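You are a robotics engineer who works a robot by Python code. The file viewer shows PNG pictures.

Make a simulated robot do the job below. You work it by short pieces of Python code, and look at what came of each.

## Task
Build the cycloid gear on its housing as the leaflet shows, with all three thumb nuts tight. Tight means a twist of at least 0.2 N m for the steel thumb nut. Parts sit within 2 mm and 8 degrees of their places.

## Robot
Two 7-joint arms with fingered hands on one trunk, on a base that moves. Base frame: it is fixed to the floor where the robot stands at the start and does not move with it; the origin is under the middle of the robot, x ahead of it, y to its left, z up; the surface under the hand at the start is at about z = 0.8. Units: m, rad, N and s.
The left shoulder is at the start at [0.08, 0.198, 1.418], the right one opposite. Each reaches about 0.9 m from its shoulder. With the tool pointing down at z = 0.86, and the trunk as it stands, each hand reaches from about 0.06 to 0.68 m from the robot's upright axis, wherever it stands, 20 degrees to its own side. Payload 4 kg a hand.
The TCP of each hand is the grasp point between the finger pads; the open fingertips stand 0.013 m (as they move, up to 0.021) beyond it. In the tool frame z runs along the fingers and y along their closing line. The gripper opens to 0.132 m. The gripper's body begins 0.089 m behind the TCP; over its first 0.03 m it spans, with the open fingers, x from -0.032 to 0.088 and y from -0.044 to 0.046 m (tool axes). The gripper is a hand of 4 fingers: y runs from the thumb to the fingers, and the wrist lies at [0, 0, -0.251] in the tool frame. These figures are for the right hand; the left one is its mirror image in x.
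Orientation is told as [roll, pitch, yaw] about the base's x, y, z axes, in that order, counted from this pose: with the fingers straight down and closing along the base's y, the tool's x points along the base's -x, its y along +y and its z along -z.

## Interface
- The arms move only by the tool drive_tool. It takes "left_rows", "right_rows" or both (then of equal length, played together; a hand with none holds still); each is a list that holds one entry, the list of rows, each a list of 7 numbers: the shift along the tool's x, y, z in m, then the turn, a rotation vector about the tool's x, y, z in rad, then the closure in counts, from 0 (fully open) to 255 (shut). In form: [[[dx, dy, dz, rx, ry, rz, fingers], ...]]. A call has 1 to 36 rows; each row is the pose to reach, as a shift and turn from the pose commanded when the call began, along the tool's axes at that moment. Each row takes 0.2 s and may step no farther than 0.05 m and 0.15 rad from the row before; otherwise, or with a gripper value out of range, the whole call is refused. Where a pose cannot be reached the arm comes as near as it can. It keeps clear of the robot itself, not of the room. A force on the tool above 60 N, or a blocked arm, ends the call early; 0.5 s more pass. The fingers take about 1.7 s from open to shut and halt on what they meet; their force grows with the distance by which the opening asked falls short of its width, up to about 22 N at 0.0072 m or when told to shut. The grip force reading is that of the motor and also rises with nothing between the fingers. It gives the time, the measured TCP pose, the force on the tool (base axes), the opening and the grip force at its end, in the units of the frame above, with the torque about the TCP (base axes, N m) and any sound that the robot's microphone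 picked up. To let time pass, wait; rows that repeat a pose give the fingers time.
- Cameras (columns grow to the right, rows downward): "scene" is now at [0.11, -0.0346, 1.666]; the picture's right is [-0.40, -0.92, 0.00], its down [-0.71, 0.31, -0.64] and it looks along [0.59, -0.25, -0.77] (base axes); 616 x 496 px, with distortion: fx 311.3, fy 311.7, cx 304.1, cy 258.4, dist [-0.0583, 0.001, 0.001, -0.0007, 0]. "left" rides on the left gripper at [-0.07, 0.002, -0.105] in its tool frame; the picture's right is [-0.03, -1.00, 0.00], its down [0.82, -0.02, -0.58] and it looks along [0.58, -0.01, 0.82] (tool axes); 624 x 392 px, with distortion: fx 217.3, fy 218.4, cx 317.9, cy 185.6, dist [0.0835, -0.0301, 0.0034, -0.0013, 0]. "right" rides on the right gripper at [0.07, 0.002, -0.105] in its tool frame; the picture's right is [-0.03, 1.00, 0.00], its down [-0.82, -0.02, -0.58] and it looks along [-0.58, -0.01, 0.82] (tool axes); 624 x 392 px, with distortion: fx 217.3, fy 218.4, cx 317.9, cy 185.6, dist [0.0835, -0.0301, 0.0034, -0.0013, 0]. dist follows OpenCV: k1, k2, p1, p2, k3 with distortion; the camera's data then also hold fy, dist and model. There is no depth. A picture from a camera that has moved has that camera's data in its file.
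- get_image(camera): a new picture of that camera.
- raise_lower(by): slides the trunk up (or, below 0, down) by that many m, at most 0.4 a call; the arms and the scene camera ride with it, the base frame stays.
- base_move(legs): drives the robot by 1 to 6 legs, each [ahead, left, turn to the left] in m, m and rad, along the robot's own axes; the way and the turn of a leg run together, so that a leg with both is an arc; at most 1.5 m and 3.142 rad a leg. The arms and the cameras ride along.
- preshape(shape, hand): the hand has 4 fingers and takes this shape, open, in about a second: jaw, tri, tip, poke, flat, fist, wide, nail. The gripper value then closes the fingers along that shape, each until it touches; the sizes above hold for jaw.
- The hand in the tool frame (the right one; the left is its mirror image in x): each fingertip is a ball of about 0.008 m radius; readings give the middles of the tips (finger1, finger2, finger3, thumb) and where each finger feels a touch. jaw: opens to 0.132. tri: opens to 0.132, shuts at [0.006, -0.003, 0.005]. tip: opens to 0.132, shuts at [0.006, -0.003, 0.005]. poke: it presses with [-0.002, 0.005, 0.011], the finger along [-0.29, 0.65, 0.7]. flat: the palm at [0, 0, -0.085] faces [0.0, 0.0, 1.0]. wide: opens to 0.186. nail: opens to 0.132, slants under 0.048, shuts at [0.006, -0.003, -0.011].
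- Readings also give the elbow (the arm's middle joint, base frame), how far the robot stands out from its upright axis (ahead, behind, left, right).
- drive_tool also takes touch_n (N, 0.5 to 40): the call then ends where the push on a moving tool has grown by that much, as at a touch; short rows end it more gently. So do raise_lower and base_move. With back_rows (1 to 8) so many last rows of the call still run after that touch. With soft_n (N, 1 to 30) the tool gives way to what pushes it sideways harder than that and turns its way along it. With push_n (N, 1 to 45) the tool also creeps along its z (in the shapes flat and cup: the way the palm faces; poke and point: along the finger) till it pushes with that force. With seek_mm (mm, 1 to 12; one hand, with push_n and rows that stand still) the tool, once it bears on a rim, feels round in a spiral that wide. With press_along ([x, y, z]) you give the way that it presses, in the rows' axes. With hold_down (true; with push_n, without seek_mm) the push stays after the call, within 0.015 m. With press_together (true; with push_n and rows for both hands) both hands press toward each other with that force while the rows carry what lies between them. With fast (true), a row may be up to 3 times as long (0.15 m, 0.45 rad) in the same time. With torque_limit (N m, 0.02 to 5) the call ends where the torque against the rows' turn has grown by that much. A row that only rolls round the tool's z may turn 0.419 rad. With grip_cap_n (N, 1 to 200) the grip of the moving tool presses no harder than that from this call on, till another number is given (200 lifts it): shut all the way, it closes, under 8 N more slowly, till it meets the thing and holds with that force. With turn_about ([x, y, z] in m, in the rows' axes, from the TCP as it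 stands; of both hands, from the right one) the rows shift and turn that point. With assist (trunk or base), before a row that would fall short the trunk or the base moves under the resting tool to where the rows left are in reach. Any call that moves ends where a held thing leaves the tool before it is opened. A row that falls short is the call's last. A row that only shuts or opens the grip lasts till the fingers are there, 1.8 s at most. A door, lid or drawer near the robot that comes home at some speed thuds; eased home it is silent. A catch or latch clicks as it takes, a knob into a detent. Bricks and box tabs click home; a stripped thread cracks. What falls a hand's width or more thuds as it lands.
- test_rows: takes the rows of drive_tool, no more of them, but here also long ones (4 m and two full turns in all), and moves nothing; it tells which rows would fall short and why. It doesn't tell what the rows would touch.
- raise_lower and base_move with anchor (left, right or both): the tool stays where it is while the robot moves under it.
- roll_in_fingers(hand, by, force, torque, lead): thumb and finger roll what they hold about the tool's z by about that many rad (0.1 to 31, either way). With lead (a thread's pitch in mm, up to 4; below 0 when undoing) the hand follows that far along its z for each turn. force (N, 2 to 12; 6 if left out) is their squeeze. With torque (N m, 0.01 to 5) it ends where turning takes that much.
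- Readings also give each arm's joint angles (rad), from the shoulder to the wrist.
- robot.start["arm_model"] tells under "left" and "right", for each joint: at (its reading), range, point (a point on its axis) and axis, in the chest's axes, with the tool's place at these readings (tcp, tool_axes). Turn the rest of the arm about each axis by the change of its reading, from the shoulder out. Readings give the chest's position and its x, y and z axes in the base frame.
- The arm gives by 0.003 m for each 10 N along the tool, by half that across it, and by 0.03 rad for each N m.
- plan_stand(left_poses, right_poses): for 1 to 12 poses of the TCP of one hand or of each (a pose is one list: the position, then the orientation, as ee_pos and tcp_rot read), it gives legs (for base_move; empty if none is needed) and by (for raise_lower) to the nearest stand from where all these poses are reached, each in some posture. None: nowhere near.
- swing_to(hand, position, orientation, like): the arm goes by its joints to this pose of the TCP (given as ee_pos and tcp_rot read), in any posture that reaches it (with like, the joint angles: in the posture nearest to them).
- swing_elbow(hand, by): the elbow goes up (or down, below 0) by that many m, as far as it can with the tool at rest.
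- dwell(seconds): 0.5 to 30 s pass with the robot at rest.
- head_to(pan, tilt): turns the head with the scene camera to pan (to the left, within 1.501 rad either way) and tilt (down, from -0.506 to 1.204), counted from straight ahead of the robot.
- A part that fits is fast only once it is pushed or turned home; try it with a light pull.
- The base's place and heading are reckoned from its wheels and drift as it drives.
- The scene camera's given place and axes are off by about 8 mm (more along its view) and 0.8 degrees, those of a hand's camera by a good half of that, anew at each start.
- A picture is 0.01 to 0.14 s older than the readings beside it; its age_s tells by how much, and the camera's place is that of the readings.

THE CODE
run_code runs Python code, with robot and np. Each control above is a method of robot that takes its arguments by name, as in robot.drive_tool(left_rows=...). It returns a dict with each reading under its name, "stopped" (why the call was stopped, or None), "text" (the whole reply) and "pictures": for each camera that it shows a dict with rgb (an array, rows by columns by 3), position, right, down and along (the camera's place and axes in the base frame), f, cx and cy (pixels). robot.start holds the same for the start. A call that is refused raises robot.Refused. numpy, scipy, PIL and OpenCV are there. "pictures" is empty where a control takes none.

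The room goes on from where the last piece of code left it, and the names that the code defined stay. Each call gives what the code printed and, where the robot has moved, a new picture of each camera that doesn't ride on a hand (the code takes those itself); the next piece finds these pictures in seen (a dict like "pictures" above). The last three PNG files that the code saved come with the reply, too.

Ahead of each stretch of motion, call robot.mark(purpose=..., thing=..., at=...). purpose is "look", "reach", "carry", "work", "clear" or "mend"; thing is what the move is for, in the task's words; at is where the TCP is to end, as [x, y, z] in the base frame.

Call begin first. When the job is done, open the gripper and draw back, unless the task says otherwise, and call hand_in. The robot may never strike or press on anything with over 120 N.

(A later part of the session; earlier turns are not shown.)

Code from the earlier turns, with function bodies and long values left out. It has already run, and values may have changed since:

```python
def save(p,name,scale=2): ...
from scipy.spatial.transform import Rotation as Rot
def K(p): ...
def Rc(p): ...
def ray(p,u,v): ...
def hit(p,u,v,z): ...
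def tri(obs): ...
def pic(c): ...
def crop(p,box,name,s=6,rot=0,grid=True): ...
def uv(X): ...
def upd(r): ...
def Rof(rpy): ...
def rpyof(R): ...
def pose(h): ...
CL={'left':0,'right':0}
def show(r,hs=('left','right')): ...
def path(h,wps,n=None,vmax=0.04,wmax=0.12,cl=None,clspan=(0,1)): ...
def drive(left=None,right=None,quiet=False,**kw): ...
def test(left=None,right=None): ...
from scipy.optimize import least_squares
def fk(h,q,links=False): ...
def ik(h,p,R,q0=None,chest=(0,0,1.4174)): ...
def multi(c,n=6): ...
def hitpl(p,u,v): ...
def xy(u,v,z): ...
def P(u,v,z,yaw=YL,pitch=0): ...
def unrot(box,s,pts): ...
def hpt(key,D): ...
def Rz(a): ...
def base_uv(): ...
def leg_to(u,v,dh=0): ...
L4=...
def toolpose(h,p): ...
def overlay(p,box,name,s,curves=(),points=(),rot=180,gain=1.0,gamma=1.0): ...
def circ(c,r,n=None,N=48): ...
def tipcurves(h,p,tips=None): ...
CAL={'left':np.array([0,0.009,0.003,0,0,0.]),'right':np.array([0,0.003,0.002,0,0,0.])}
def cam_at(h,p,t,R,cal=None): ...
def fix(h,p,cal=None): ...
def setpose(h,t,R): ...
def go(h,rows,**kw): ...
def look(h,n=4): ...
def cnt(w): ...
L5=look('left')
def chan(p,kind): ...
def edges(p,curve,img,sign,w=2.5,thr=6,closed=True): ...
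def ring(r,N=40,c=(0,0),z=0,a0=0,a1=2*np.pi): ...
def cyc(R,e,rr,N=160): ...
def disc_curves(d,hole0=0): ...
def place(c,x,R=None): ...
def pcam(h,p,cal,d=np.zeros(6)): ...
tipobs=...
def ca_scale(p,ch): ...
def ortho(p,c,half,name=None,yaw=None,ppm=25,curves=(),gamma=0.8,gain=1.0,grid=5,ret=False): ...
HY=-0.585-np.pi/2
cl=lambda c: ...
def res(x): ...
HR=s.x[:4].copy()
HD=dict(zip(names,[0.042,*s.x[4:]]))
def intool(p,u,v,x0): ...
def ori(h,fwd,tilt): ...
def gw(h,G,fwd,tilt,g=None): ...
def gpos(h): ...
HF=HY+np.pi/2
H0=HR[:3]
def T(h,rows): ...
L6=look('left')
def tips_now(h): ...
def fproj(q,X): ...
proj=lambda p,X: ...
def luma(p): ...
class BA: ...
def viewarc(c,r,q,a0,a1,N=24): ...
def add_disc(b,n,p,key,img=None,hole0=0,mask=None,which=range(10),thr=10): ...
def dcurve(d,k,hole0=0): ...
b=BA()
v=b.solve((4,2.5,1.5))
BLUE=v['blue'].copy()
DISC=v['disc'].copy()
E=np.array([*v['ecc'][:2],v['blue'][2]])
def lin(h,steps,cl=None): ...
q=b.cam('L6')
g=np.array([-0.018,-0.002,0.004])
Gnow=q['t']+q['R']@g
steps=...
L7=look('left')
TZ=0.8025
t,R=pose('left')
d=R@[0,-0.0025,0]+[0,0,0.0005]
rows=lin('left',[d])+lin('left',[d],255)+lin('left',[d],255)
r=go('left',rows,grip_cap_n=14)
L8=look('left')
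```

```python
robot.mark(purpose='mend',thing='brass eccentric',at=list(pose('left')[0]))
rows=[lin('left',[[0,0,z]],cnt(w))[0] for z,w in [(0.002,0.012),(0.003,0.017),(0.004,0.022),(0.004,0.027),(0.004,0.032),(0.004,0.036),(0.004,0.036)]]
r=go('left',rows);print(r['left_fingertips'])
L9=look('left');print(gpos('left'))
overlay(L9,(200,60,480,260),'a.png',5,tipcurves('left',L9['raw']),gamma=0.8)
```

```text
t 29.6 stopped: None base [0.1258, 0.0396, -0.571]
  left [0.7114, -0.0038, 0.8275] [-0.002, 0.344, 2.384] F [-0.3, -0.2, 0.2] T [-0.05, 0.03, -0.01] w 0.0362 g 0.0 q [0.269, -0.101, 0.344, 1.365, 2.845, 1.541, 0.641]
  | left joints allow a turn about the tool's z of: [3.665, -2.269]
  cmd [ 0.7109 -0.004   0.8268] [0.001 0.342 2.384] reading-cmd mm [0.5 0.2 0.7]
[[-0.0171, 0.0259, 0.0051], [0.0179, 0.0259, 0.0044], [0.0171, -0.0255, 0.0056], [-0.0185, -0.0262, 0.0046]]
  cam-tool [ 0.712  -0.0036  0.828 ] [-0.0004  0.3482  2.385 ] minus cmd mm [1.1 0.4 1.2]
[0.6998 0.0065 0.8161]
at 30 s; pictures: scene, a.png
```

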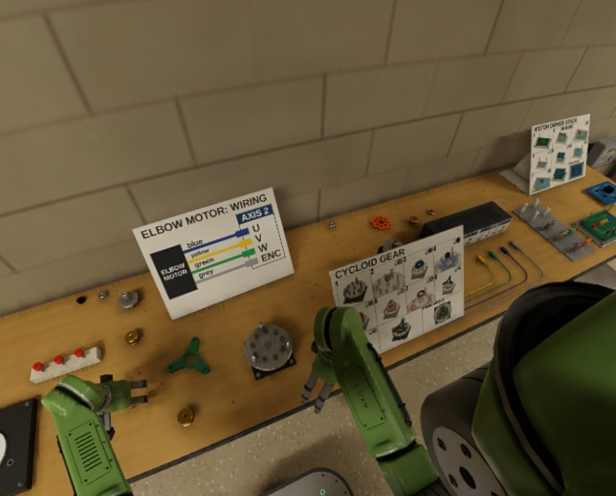

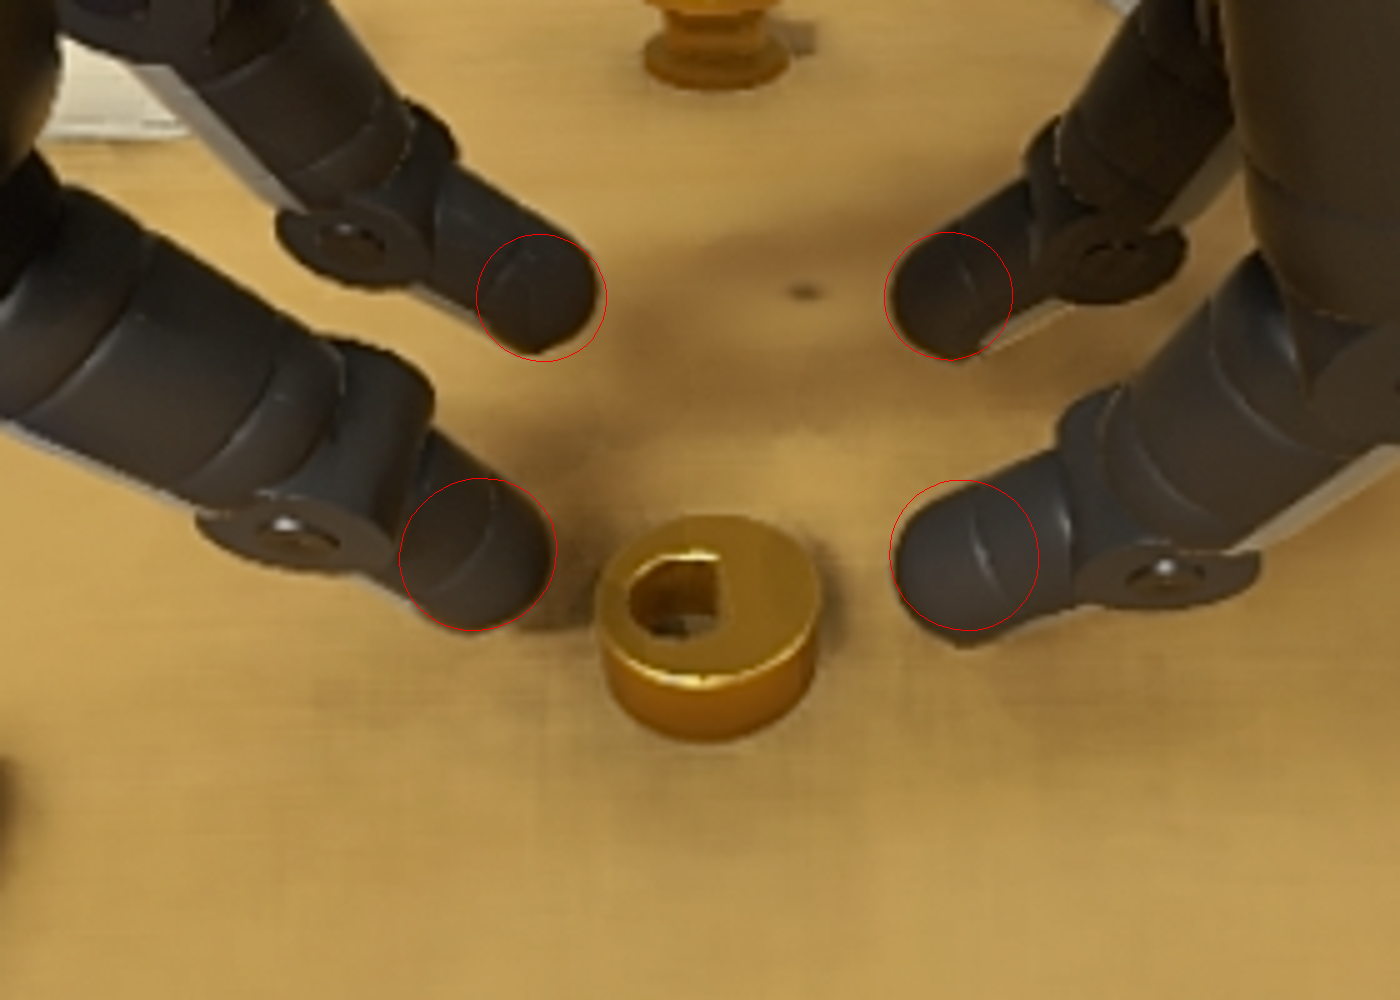

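```python
def fit_round(p,h,c0,r,hh,ztop,img=None,top=(-100,100),bot=(115,245),sign=-1,thr=4,zsig=1e-5,rsig=1e-5,verbose=False):
    b=BA();b.pic('p',h,p,(1e-6,1e-6));b.var('c',[c0[0],c0[1],ztop,r],[.01,.01,zsig,rsig]);img=luma(p) if img is None else img
    if top: b.edge('p',lambda v,q:viewarc(v['c'][:3],v['c'][3],q,*top),img,sign,thr=thr,closed=False)
    if bot: b.edge('p',lambda v,q:viewarc(v['c'][:3]-[0,0,hh],v['c'][3],q,*bot),img,sign,thr=thr,closed=False)
    return b.solve((3,2,1.2),verbose=verbose)['c']
c=hit(L9,480-710/5-.5,260-598/5-.5,0.812)
c=fit_round(L9,'left',c,0.0124,0.009,0.812,top=(-30,110),zsig=0.002);print(c)
E=c[:3]
ortho(L9,E,0.02,'a.png',curves=[cl(ring(0.0124))+E,cl(ring(0.0124))+E-[0,0,0.009],cl(ring(0.0057))+E+Rz(HY)@[-0.003,0,0]])
```

```text
[0.701  0.009  0.8129 0.0124]
at 30 s; pictures: a.png
```

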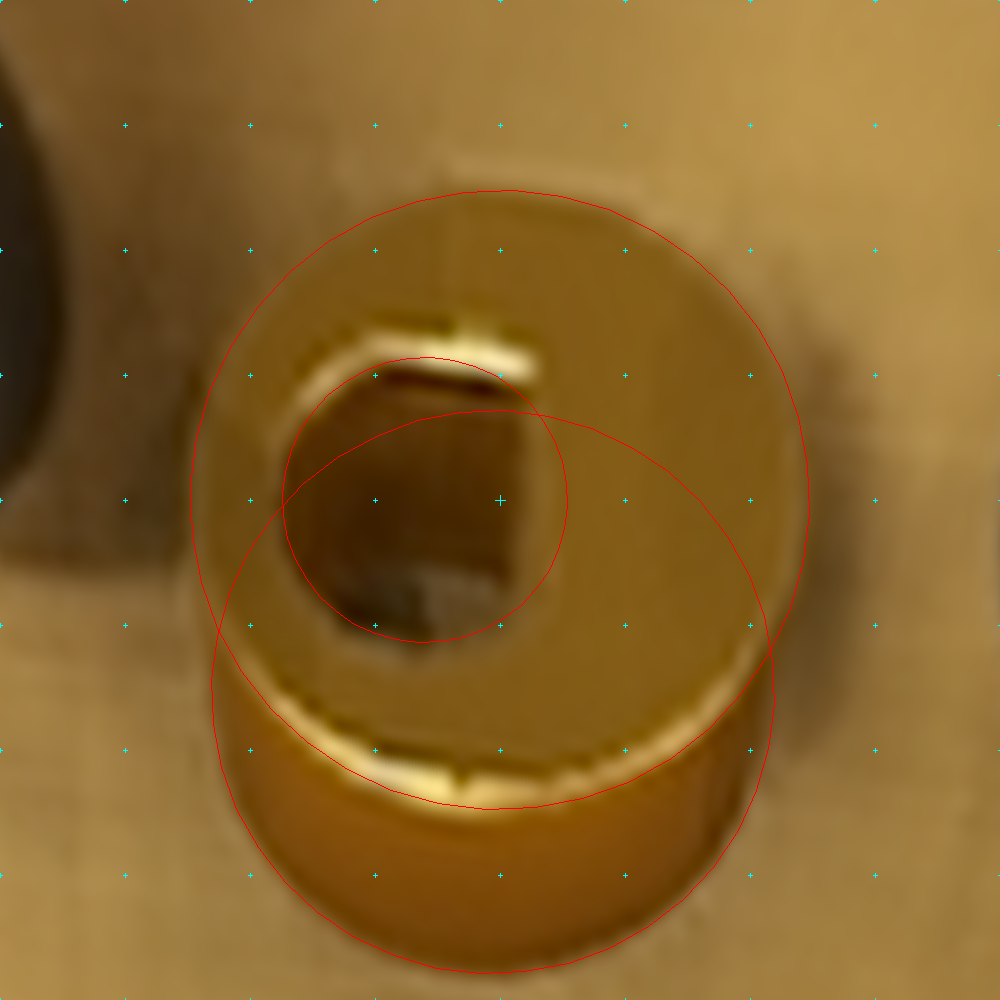

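```python
def adopt(h,q): 
    t,R=pose(h);setpose(h,q['t'],R)
adopt('left',L9)
fw=HF+np.radians(-30)
rows=path('left',[([E[0],E[1],0.8039+0.013+0.0035],ori('left',fw,0))],cl=cnt(0.024),clspan=(0.5,1),n=6)
p0,R0=pose('left');last=rows[-1]
def down_from(h,last,dz):
    p0,R0=pose(h);return [[*map(float,np.array(last[:3])+R0.T@[0,0,-z]),*last[3:]] for z in dz]
rows+=down_from('left',last,[0.001,0.002,0.0028,0.0035,0.0042,0.0049,0.0056,0.0063])
print(T('left',rows))
r=go('left',rows,touch_n=2.5);print(r['left_fingertips'])
L10=look('left')
overlay(L10,(200,80,480,280),'a.png',5,tipcurves('left',L10['raw'])+[cl(ring(0.0124))+L10['t']+L10['R']@[0,0,0.004]],gamma=0.8)
```

```text
every row is in reach
t 32.7 stopped: None base [0.1258, 0.0396, -0.57]
  left [0.7002, 0.0081, 0.8155] [-0.003, 0.007, 2.034] F [0.9, 0.8, 1.1] T [-0.01, 0.02, -0.01] w 0.025 g 0.1 q [0.201, 0.089, 0.367, 1.093, 2.552, 1.866, 0.234]
  | left_touch: [[-0.0222, 0.0189, 0.0144], -, -, -]
  | left joints allow a turn about the tool's z of: [3.316, -2.793]
  cmd [0.701  0.009  0.8141] [0.    0.    2.033] reading-cmd mm [-0.8 -0.9  1.4]
[[-0.0178, 0.0202, 0.0049], [0.0178, 0.0194, 0.0054], [0.0174, -0.0201, 0.005], [-0.0174, -0.0198, 0.0052]]
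  cam-tool [0.7008 0.0087 0.815 ] [-0.0026  0.0128  2.0331] minus cmd mm [-0.1 -0.3  0.9]
at 33 s; pictures: scene, a.png
```

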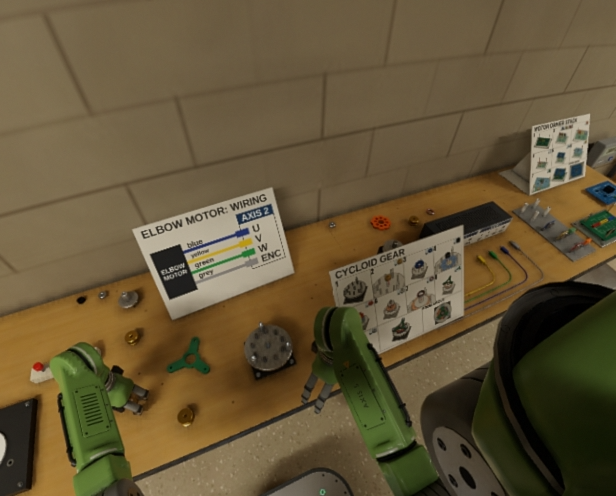

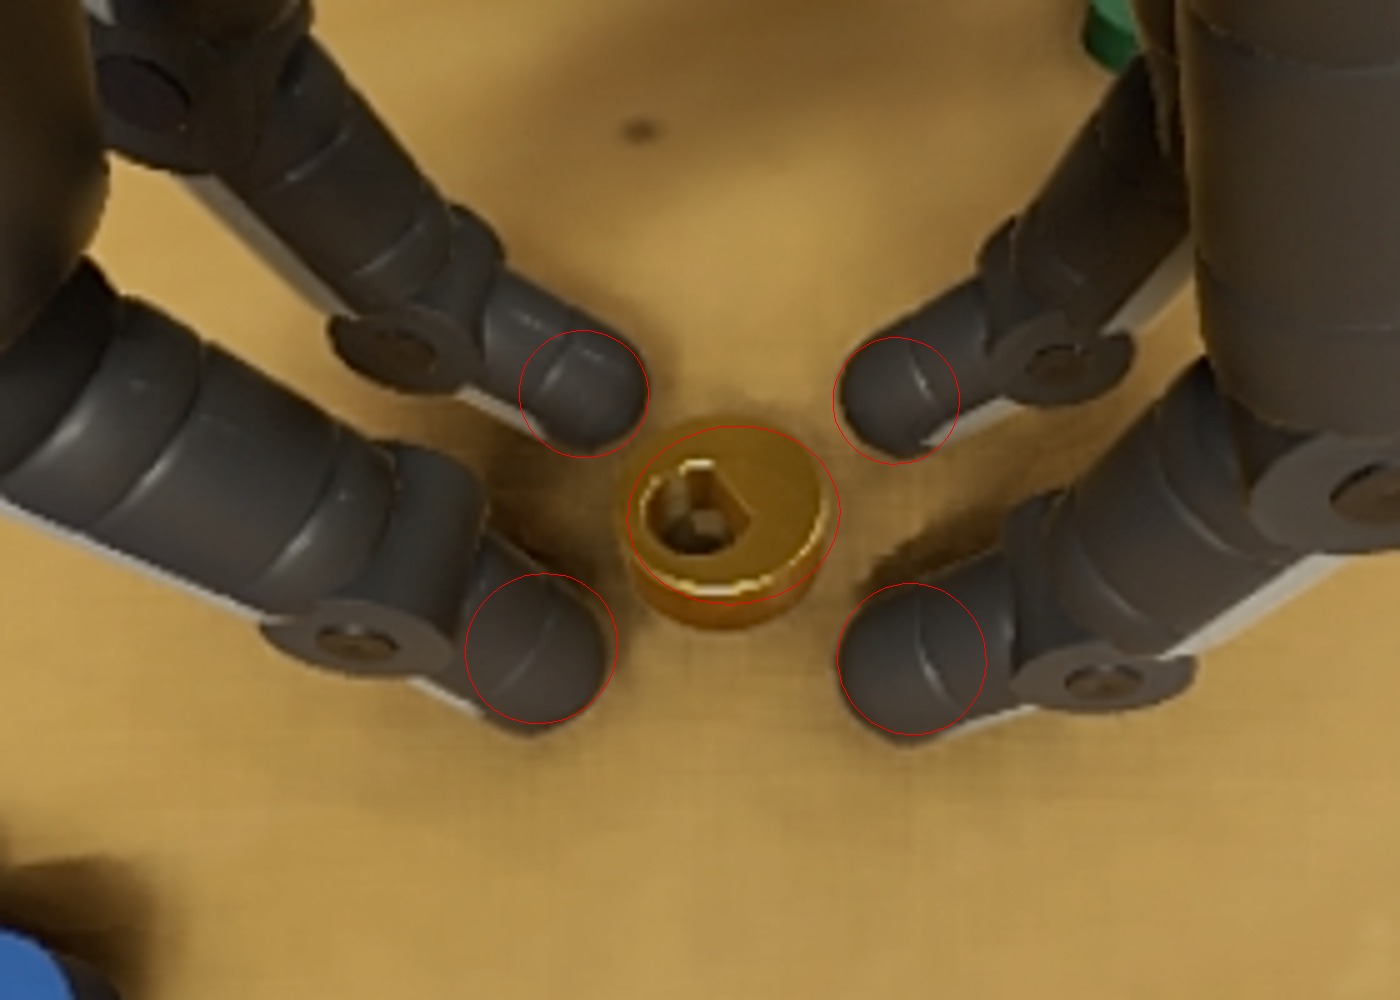

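```python
robot.mark(purpose='reach',thing='brass eccentric',at=list(pose('left')[0]))
t,R=pose('left');d=R@[0.001,-0.001,0]
rows=lin('left',[d])+lin('left',[d,d],255)
r=go('left',rows,grip_cap_n=7,push_n=3);print(r['left_fingertips'])
L11=look('left')
overlay(L11,(260,110,420,250),'a.png',9,tipcurves('left',L11['raw'])+[cl(ring(0.0124))+L11['t']+L11['R']@[0,0,0.004]],gamma=0.8)
```

```text
t 34.4 stopped: None base [0.1258, 0.0396, -0.57]
  left [0.7009, 0.0092, 0.8158] [-0.005, 0.007, 2.034] F [-1.2, -0.1, 4.4] T [0.02, 0.01, -0.02] w 0.0 g 6.6 q [0.201, 0.096, 0.365, 1.087, 2.552, 1.864, 0.236]
  | left_touch: [-, -, -, [-0.019, -0.0044, 0.011]]
  | left joints allow a turn about the tool's z of: [3.316, -2.793]
[[-0.0179, 0.0076, 0.0064], [0.0178, 0.007, 0.0059], [0.0177, -0.0072, 0.0052], [-0.018, -0.0068, 0.0064]]
  cam-tool [0.7015 0.0074 0.8155] [-0.0048  0.0089  2.0319] minus cmd mm [ 0.6 -1.8 -0.3]
at 34 s; pictures: scene, a.png
```

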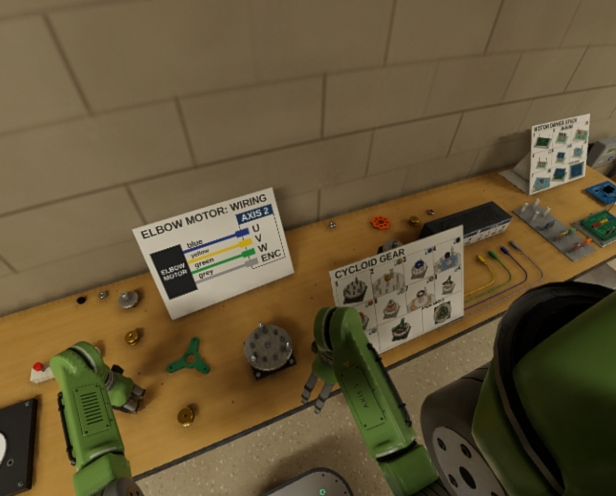

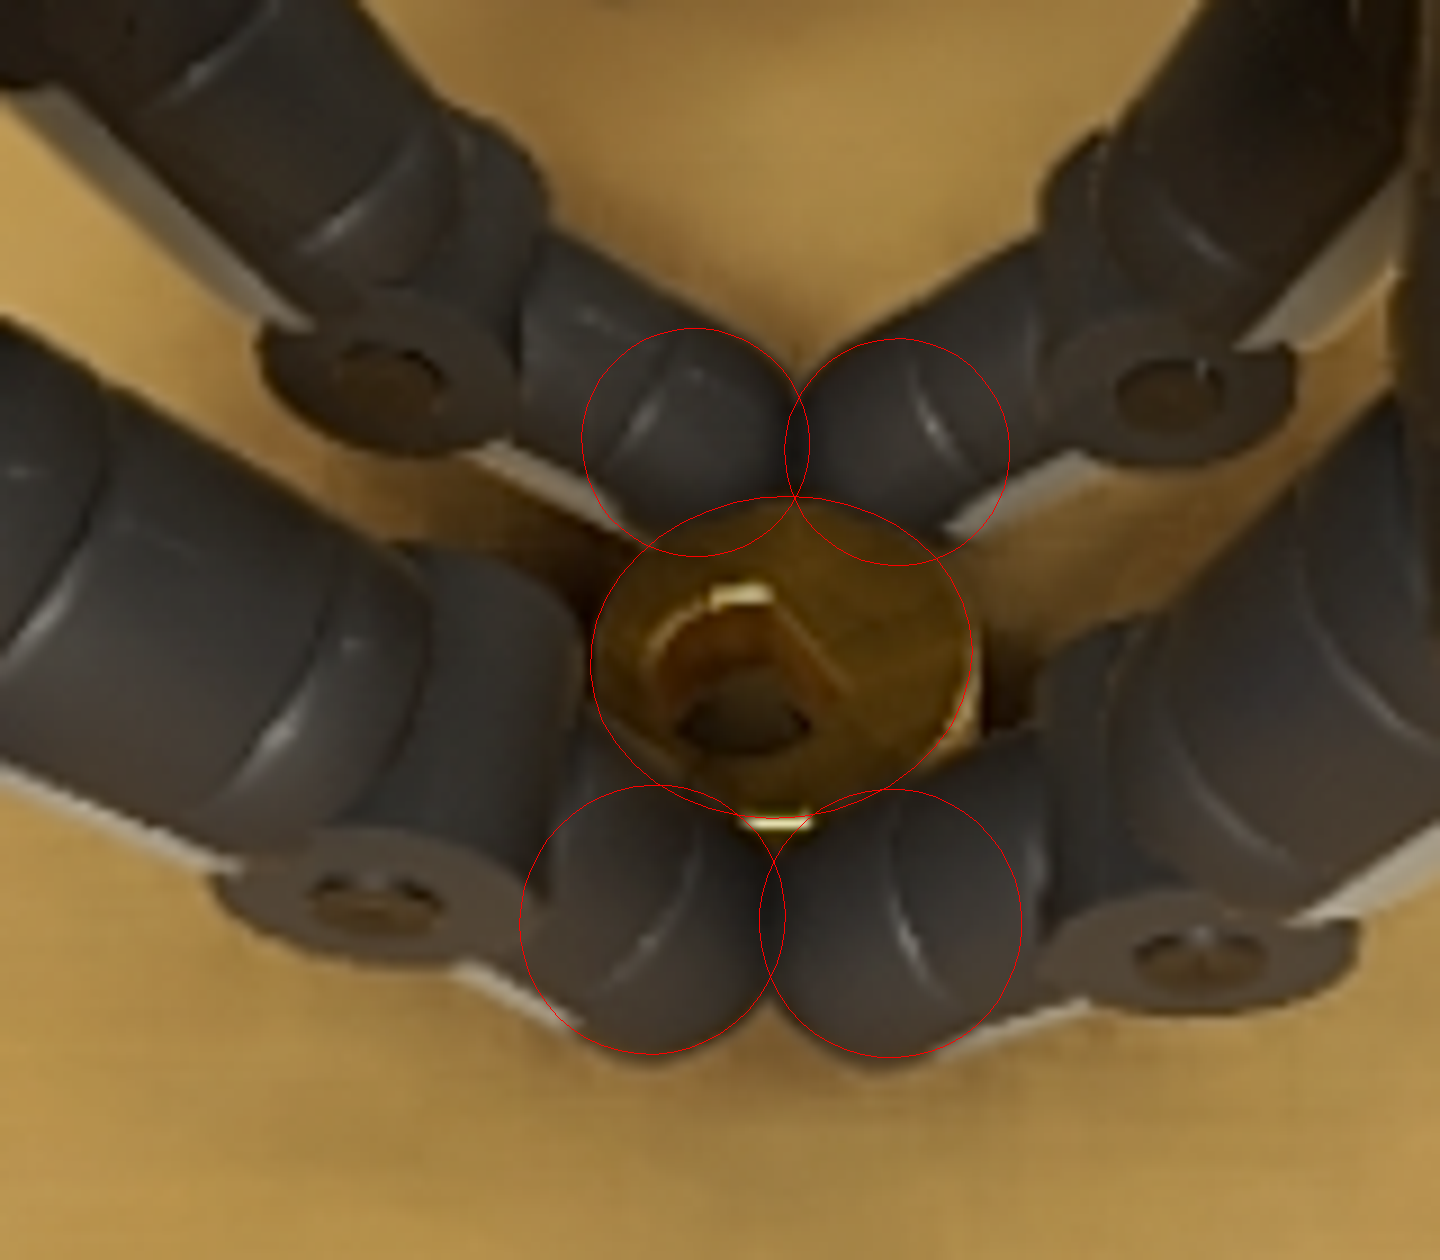

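```python
r=go('left',lin('left',[[0,0,0]],255),grip_cap_n=22);print(r['left_fingertips'])
L12=look('left')
overlay(L12,(260,110,420,250),'a.png',9,tipcurves('left',L12['raw'])+[cl(ring(0.012))+L12['t']+L12['R']@[0,0,0.004]],gamma=0.8)
```

```text
t 35.1 stopped: None base [0.1258, 0.0396, -0.571]
  left [0.7016, 0.0084, 0.8137] [-0.005, 0.007, 2.032] F [-0.1, 0.5, 2.7] T [0.04, 0.06, -0.02] w 0.0 g 21.7 q [0.201, 0.096, 0.363, 1.087, 2.553, 1.862, 0.236]
  | left joints allow a turn about the tool's z of: [3.316, -2.793]
  cmd [0.7009 0.0092 0.8158] [-0.005  0.007  2.034] reading-cmd mm [ 0.7 -0.8 -2.1]
[[-0.0173, 0.0066, 0.0052], [0.0181, 0.0049, 0.0037], [0.0184, -0.0047, 0.0043], [-0.019, -0.0047, 0.0052]]
  cam-tool [0.7025 0.0087 0.8149] [-0.0047  0.0107  2.0323] minus cmd mm [ 1.6 -0.5 -0.9]
at 35 s; pictures: scene, a.png
```

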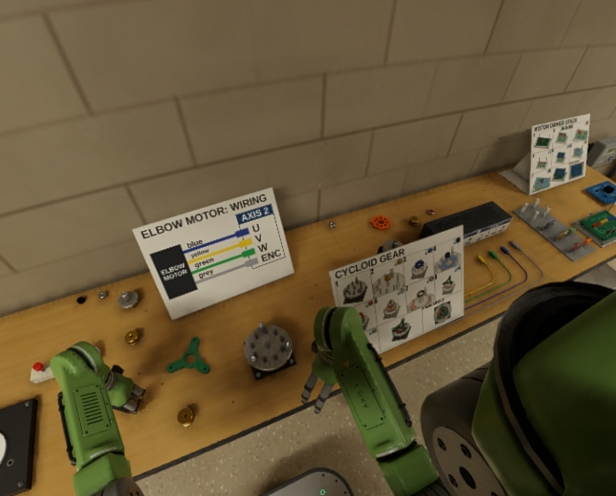

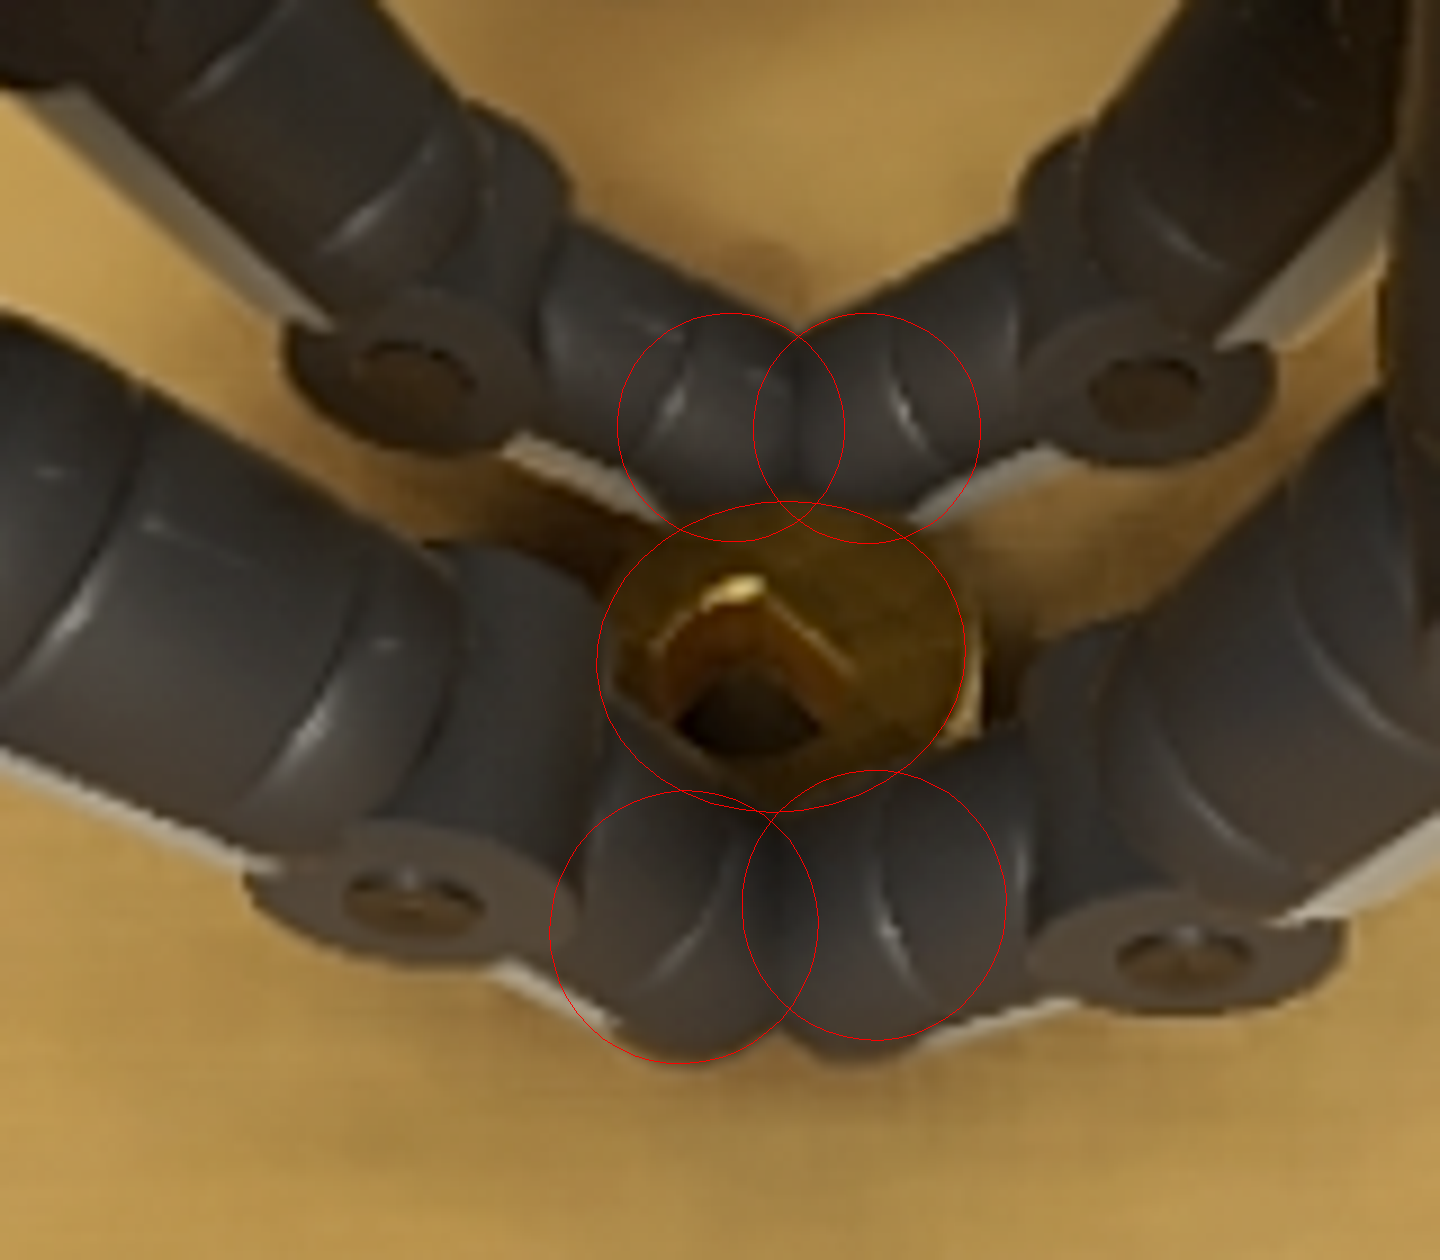

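```python
robot.mark(purpose='carry',thing='brass eccentric',at=list(H0+[0,0,0.02]))
r=go('left',lin('left',[[0,0,0.004],[0,0,0.009]],255));print(r['left_fingertips'])
L13=look('left')
overlay(L13,(260,110,420,250),'a.png',9,tipcurves('left',L13['raw'])+[cl(ring(0.012))+L13['t']+L13['R']@[0,0,0.004]],gamma=0.8)
```

```text
t 36.0 stopped: None base [0.1258, 0.0396, -0.57]
  left [0.6999, 0.008, 0.8214] [-0.002, 0.009, 2.034] F [-0.1, -1.0, -0.4] T [-0.01, 0.02, -0.01] w 0.0 g 21.8 q [0.202, 0.079, 0.386, 1.108, 2.538, 1.897, 0.216]
  | left joints allow a turn about the tool's z of: [3.316, -2.793]
  cmd [0.7009 0.0092 0.8248] [-0.005  0.007  2.034] reading-cmd mm [-1.  -1.2 -3.4]
[[-0.0173, 0.0066, 0.0052], [0.0181, 0.0049, 0.0037], [0.0184, -0.0047, 0.0043], [-0.019, -0.0047, 0.0052]]
  cam-tool [0.7006 0.0077 0.8224] [-0.0032  0.0109  2.0332] minus cmd mm [-0.3 -1.5 -2.4]
at 36 s; pictures: scene, a.png
```

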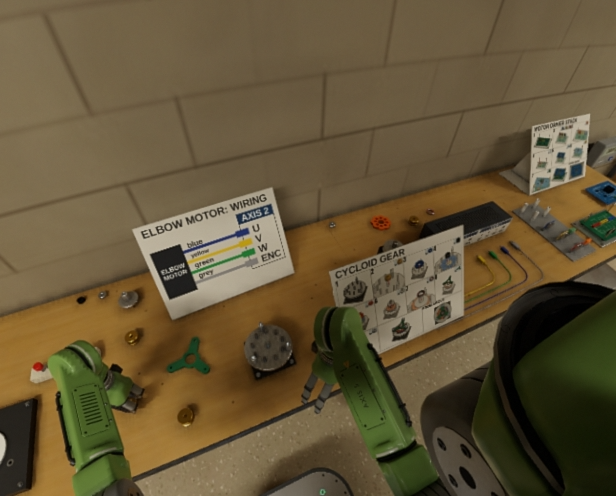

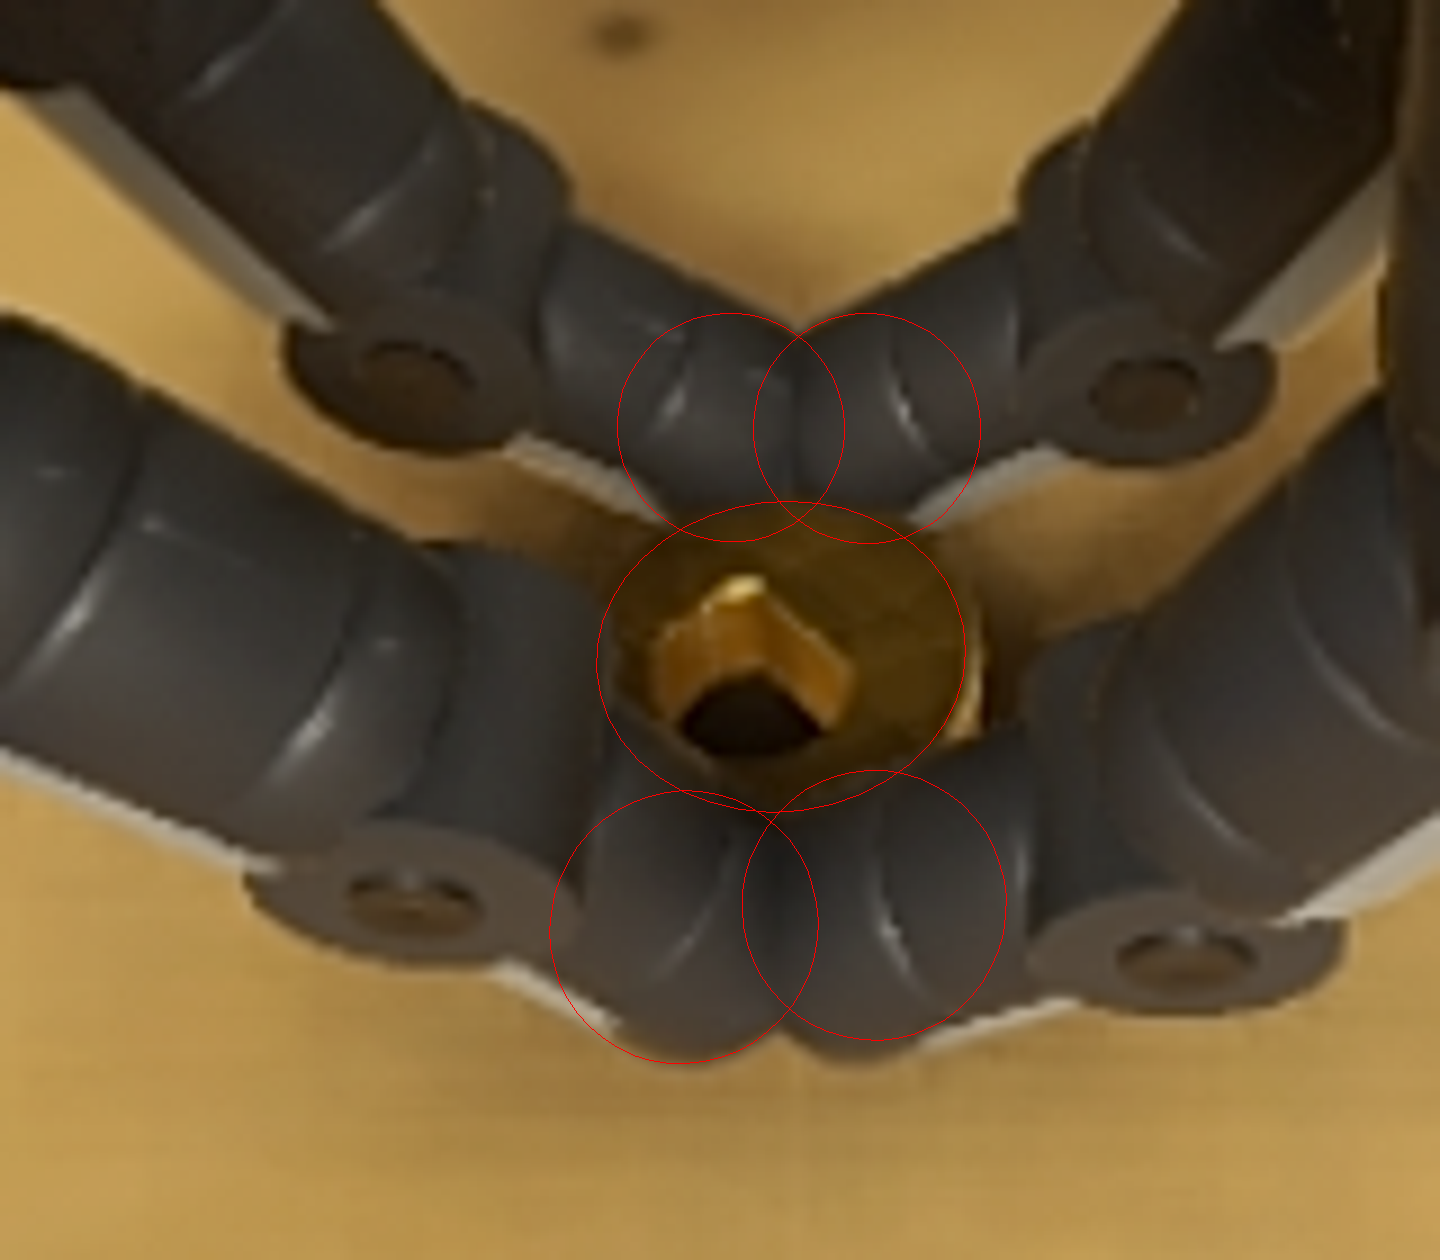

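```python
def toolcam(h,q):
    """the picture's camera in a frame fixed to the hand: origin TCP, X picture-right, Y forward, Z up"""
    R=Rof(ori(h,np.pi/2,0));return cam_at(h,q.get('raw',q),np.zeros(3),R)
def dbore(r,f,N=30):
    a=np.arccos(f/r);c=ring(r,N,a0=a,a1=2*np.pi-a+(2*np.pi-2*a)/(N-1));return np.r_[c,c[:1]]
def eccurves(c,a,sgn=1,hh=0.0098):
    """c: centre of the top face; a: direction of the flat; sgn=+1 lobe on the flat's side"""
    B=dbore(0.0056,0.004)+[-sgn*0.003,0,0];A=Rz(a)
    return [cl(ring(0.0122))+c,B@A.T+c,(B@A.T+c-[0,0,hh],(0,255,0))]
for n,q in (('a.png',L13),('b.png',L10)):
    ortho(toolcam('left',q),np.array([0,0,-0.0027]),0.016,n,yaw=0,ppm=32,curves=eccurves(np.array([0,0,-0.0027]),np.radians(40 if q is L13 else 30)),gamma=0.6)
```

```text
at 36 s; pictures: a.png, b.png
```

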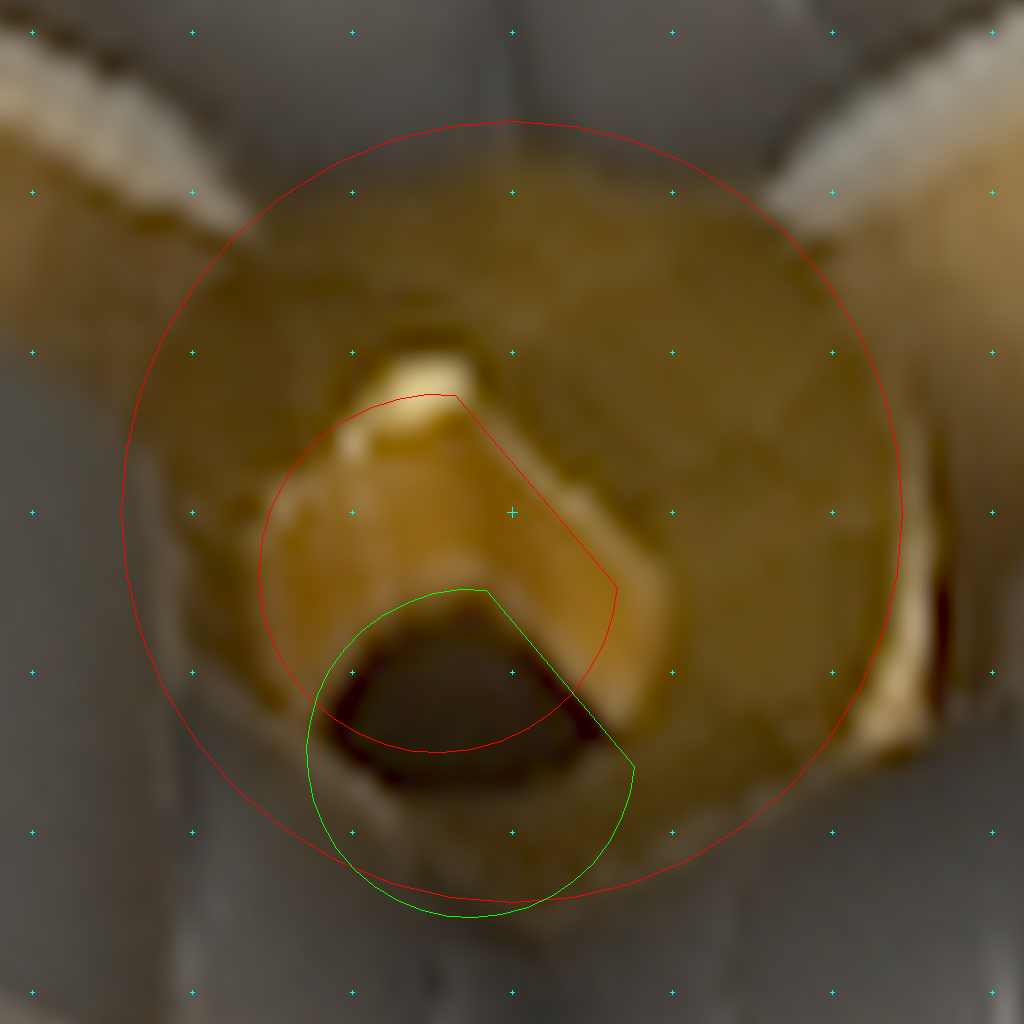

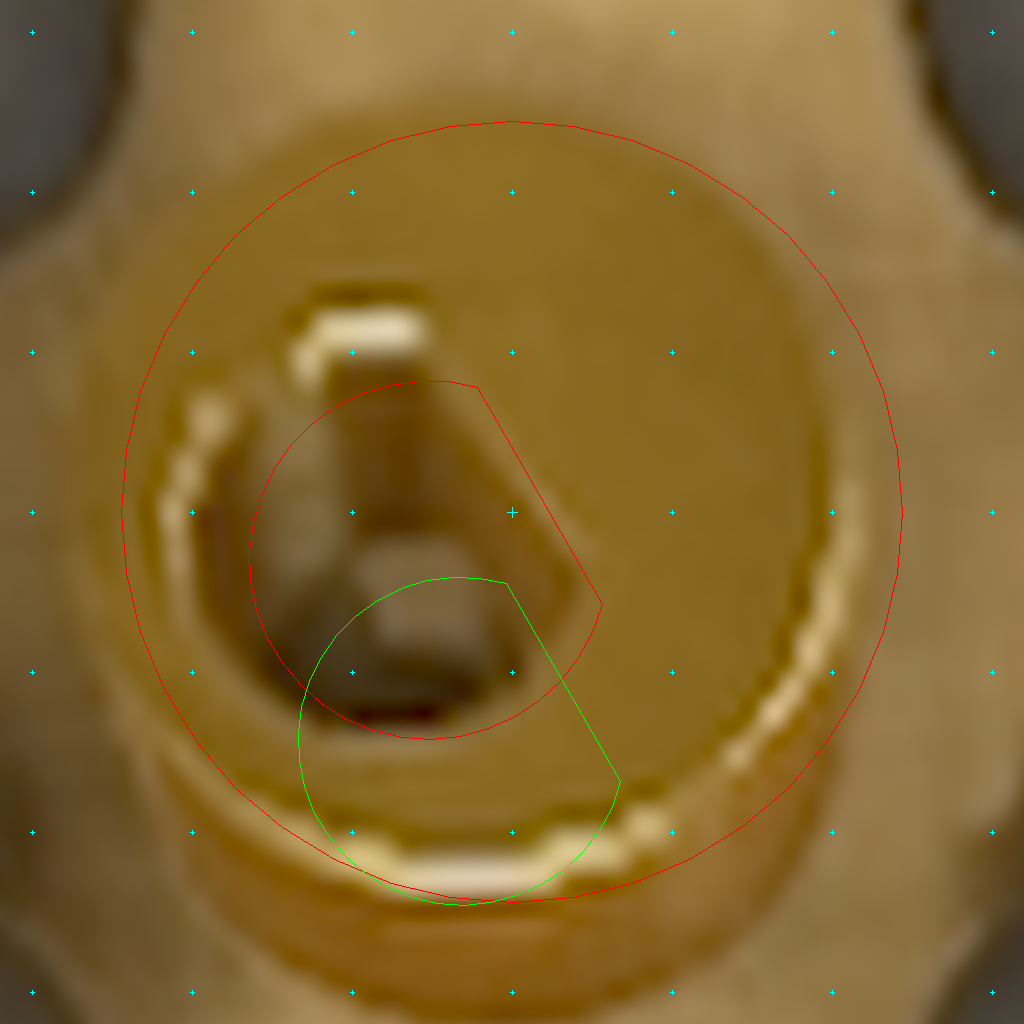

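```python
adopt('left',L13)
fw=HF-np.radians(44)
def tcp_for(X,off,fwd):
    """TCP position that puts the in-hand point off (X right, Y forward, Z up) at X"""
    return np.array(X)-Rz(fwd-np.pi/2)@np.array(off)
BO=np.array([-0.0016,-0.0026,-0.0125])
tg=tcp_for(H0+[0,0,0.062],BO,fw);p0=pose('left')[0]
rows=path('left',[(p0+(tg-p0)*[.06,.06,0]+[0,0,0.05],ori('left',HF-np.radians(32),0)),(p0+(tg-p0)*[.5,.5,1]+[0,0,0.008],ori('left',HF-np.radians(38),0)),(tg,ori('left',fw,0))],vmax=0.026)
print(len(rows),T('left',rows))
r=go('left',rows)
L14=look('left');R14=look('right')
overlay(L14,(0,0,624,392),'a.png',2,gamma=0.8)
overlay(R14,(220,200,440,392),'b.png',6,gamma=0.8)
```

```text
17 every row is in reach
t 40.5 stopped: None base [0.1258, 0.0396, -0.571]
  left [0.485, -0.2986, 0.9263] [0.001, -0.001, 1.787] F [1.2, -0.6, -0.3] T [0.02, 0.0, 0.0] w 0.0 g 21.6 q [-0.623, 0.311, 0.419, 1.044, 2.354, 2.218, 0.618]
  | left joints allow a turn about the tool's z of: [3.665, -2.443]
  cmd [ 0.4854 -0.3007  0.9242] [0.     0.     1.7886] reading-cmd mm [-0.4  2.1  2.1]
  cam-tool [ 0.4861 -0.3003  0.9249] [0.0002 0.001  1.786 ] minus cmd mm [0.7 0.4 0.7]
  cam-tool [ 0.2942 -0.3053  0.8985] [ 0.0026  0.0013 -0.0584] minus cmd mm [-0.2 -0.2 -1.4]
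at 41 s; pictures: scene, a.png, b.png
```

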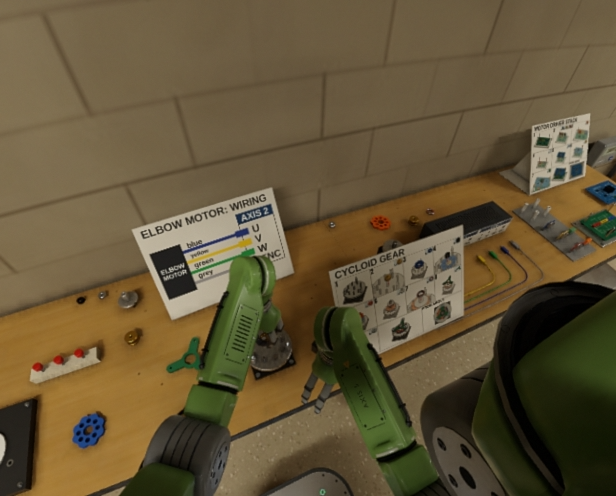

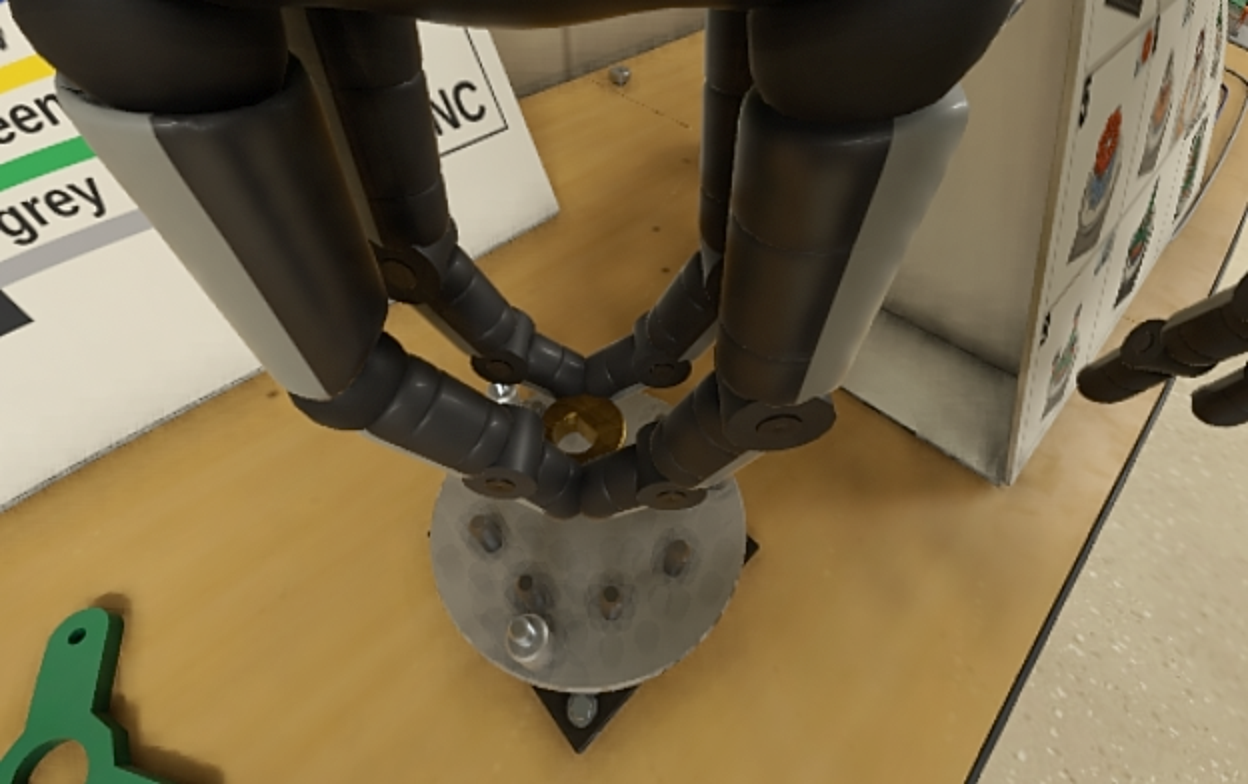

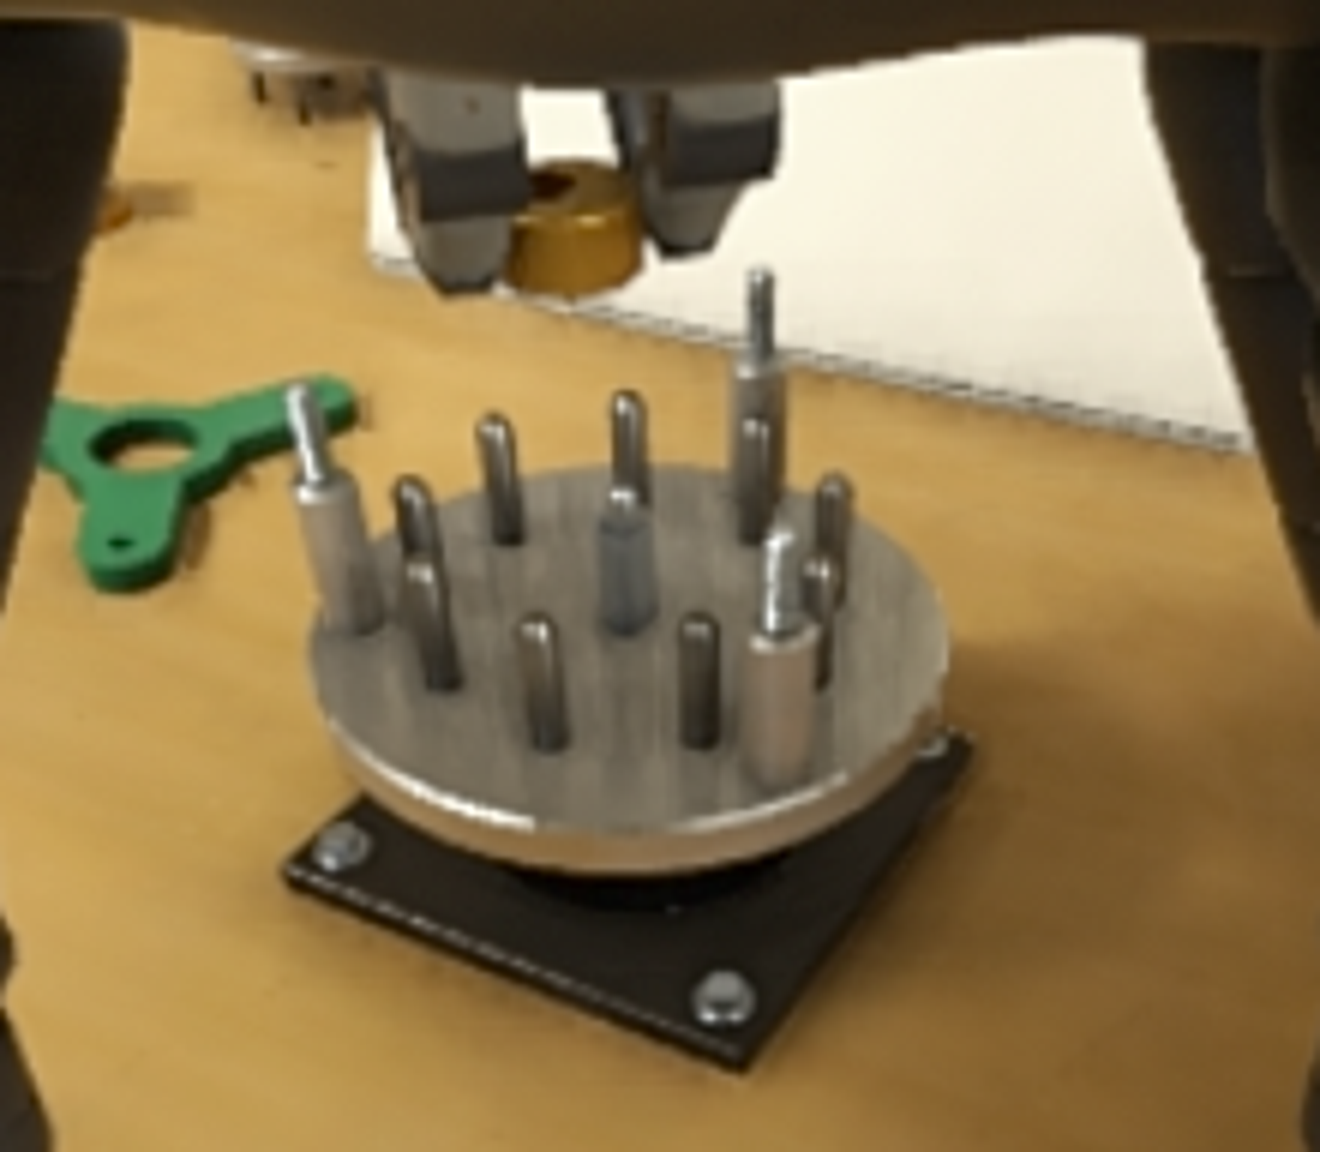

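```python
def hcurves(H,D):
    A=Rz(H[3]);o=[]
    for i in range(9):
        for k in ('pt','pb'): o.append(cl(ring(0.0035,16))+H[:3]+A@hpt((k,i),D))
    for i in range(3):
        o.append(cl(ring(0.0025,16))+H[:3]+A@hpt(('st',i),D));o.append(cl(ring(0.006,16))+H[:3]+A@hpt(('ss',i),D))
    o.append(cl(ring(D.get('Rp',0.065),72))+H[:3]);o.append(np.array([H[:3]+A@hpt(('bc',i),D) for i in (0,1,2,3,0)]))
    return o
crop(L14,(235,10,420,215),'a.png',7,180,False)
overlay(L14,(235,10,420,215),'b.png',7,hcurves(HR,HD))
```

```text
at 41 s; pictures: a.png, b.png
```

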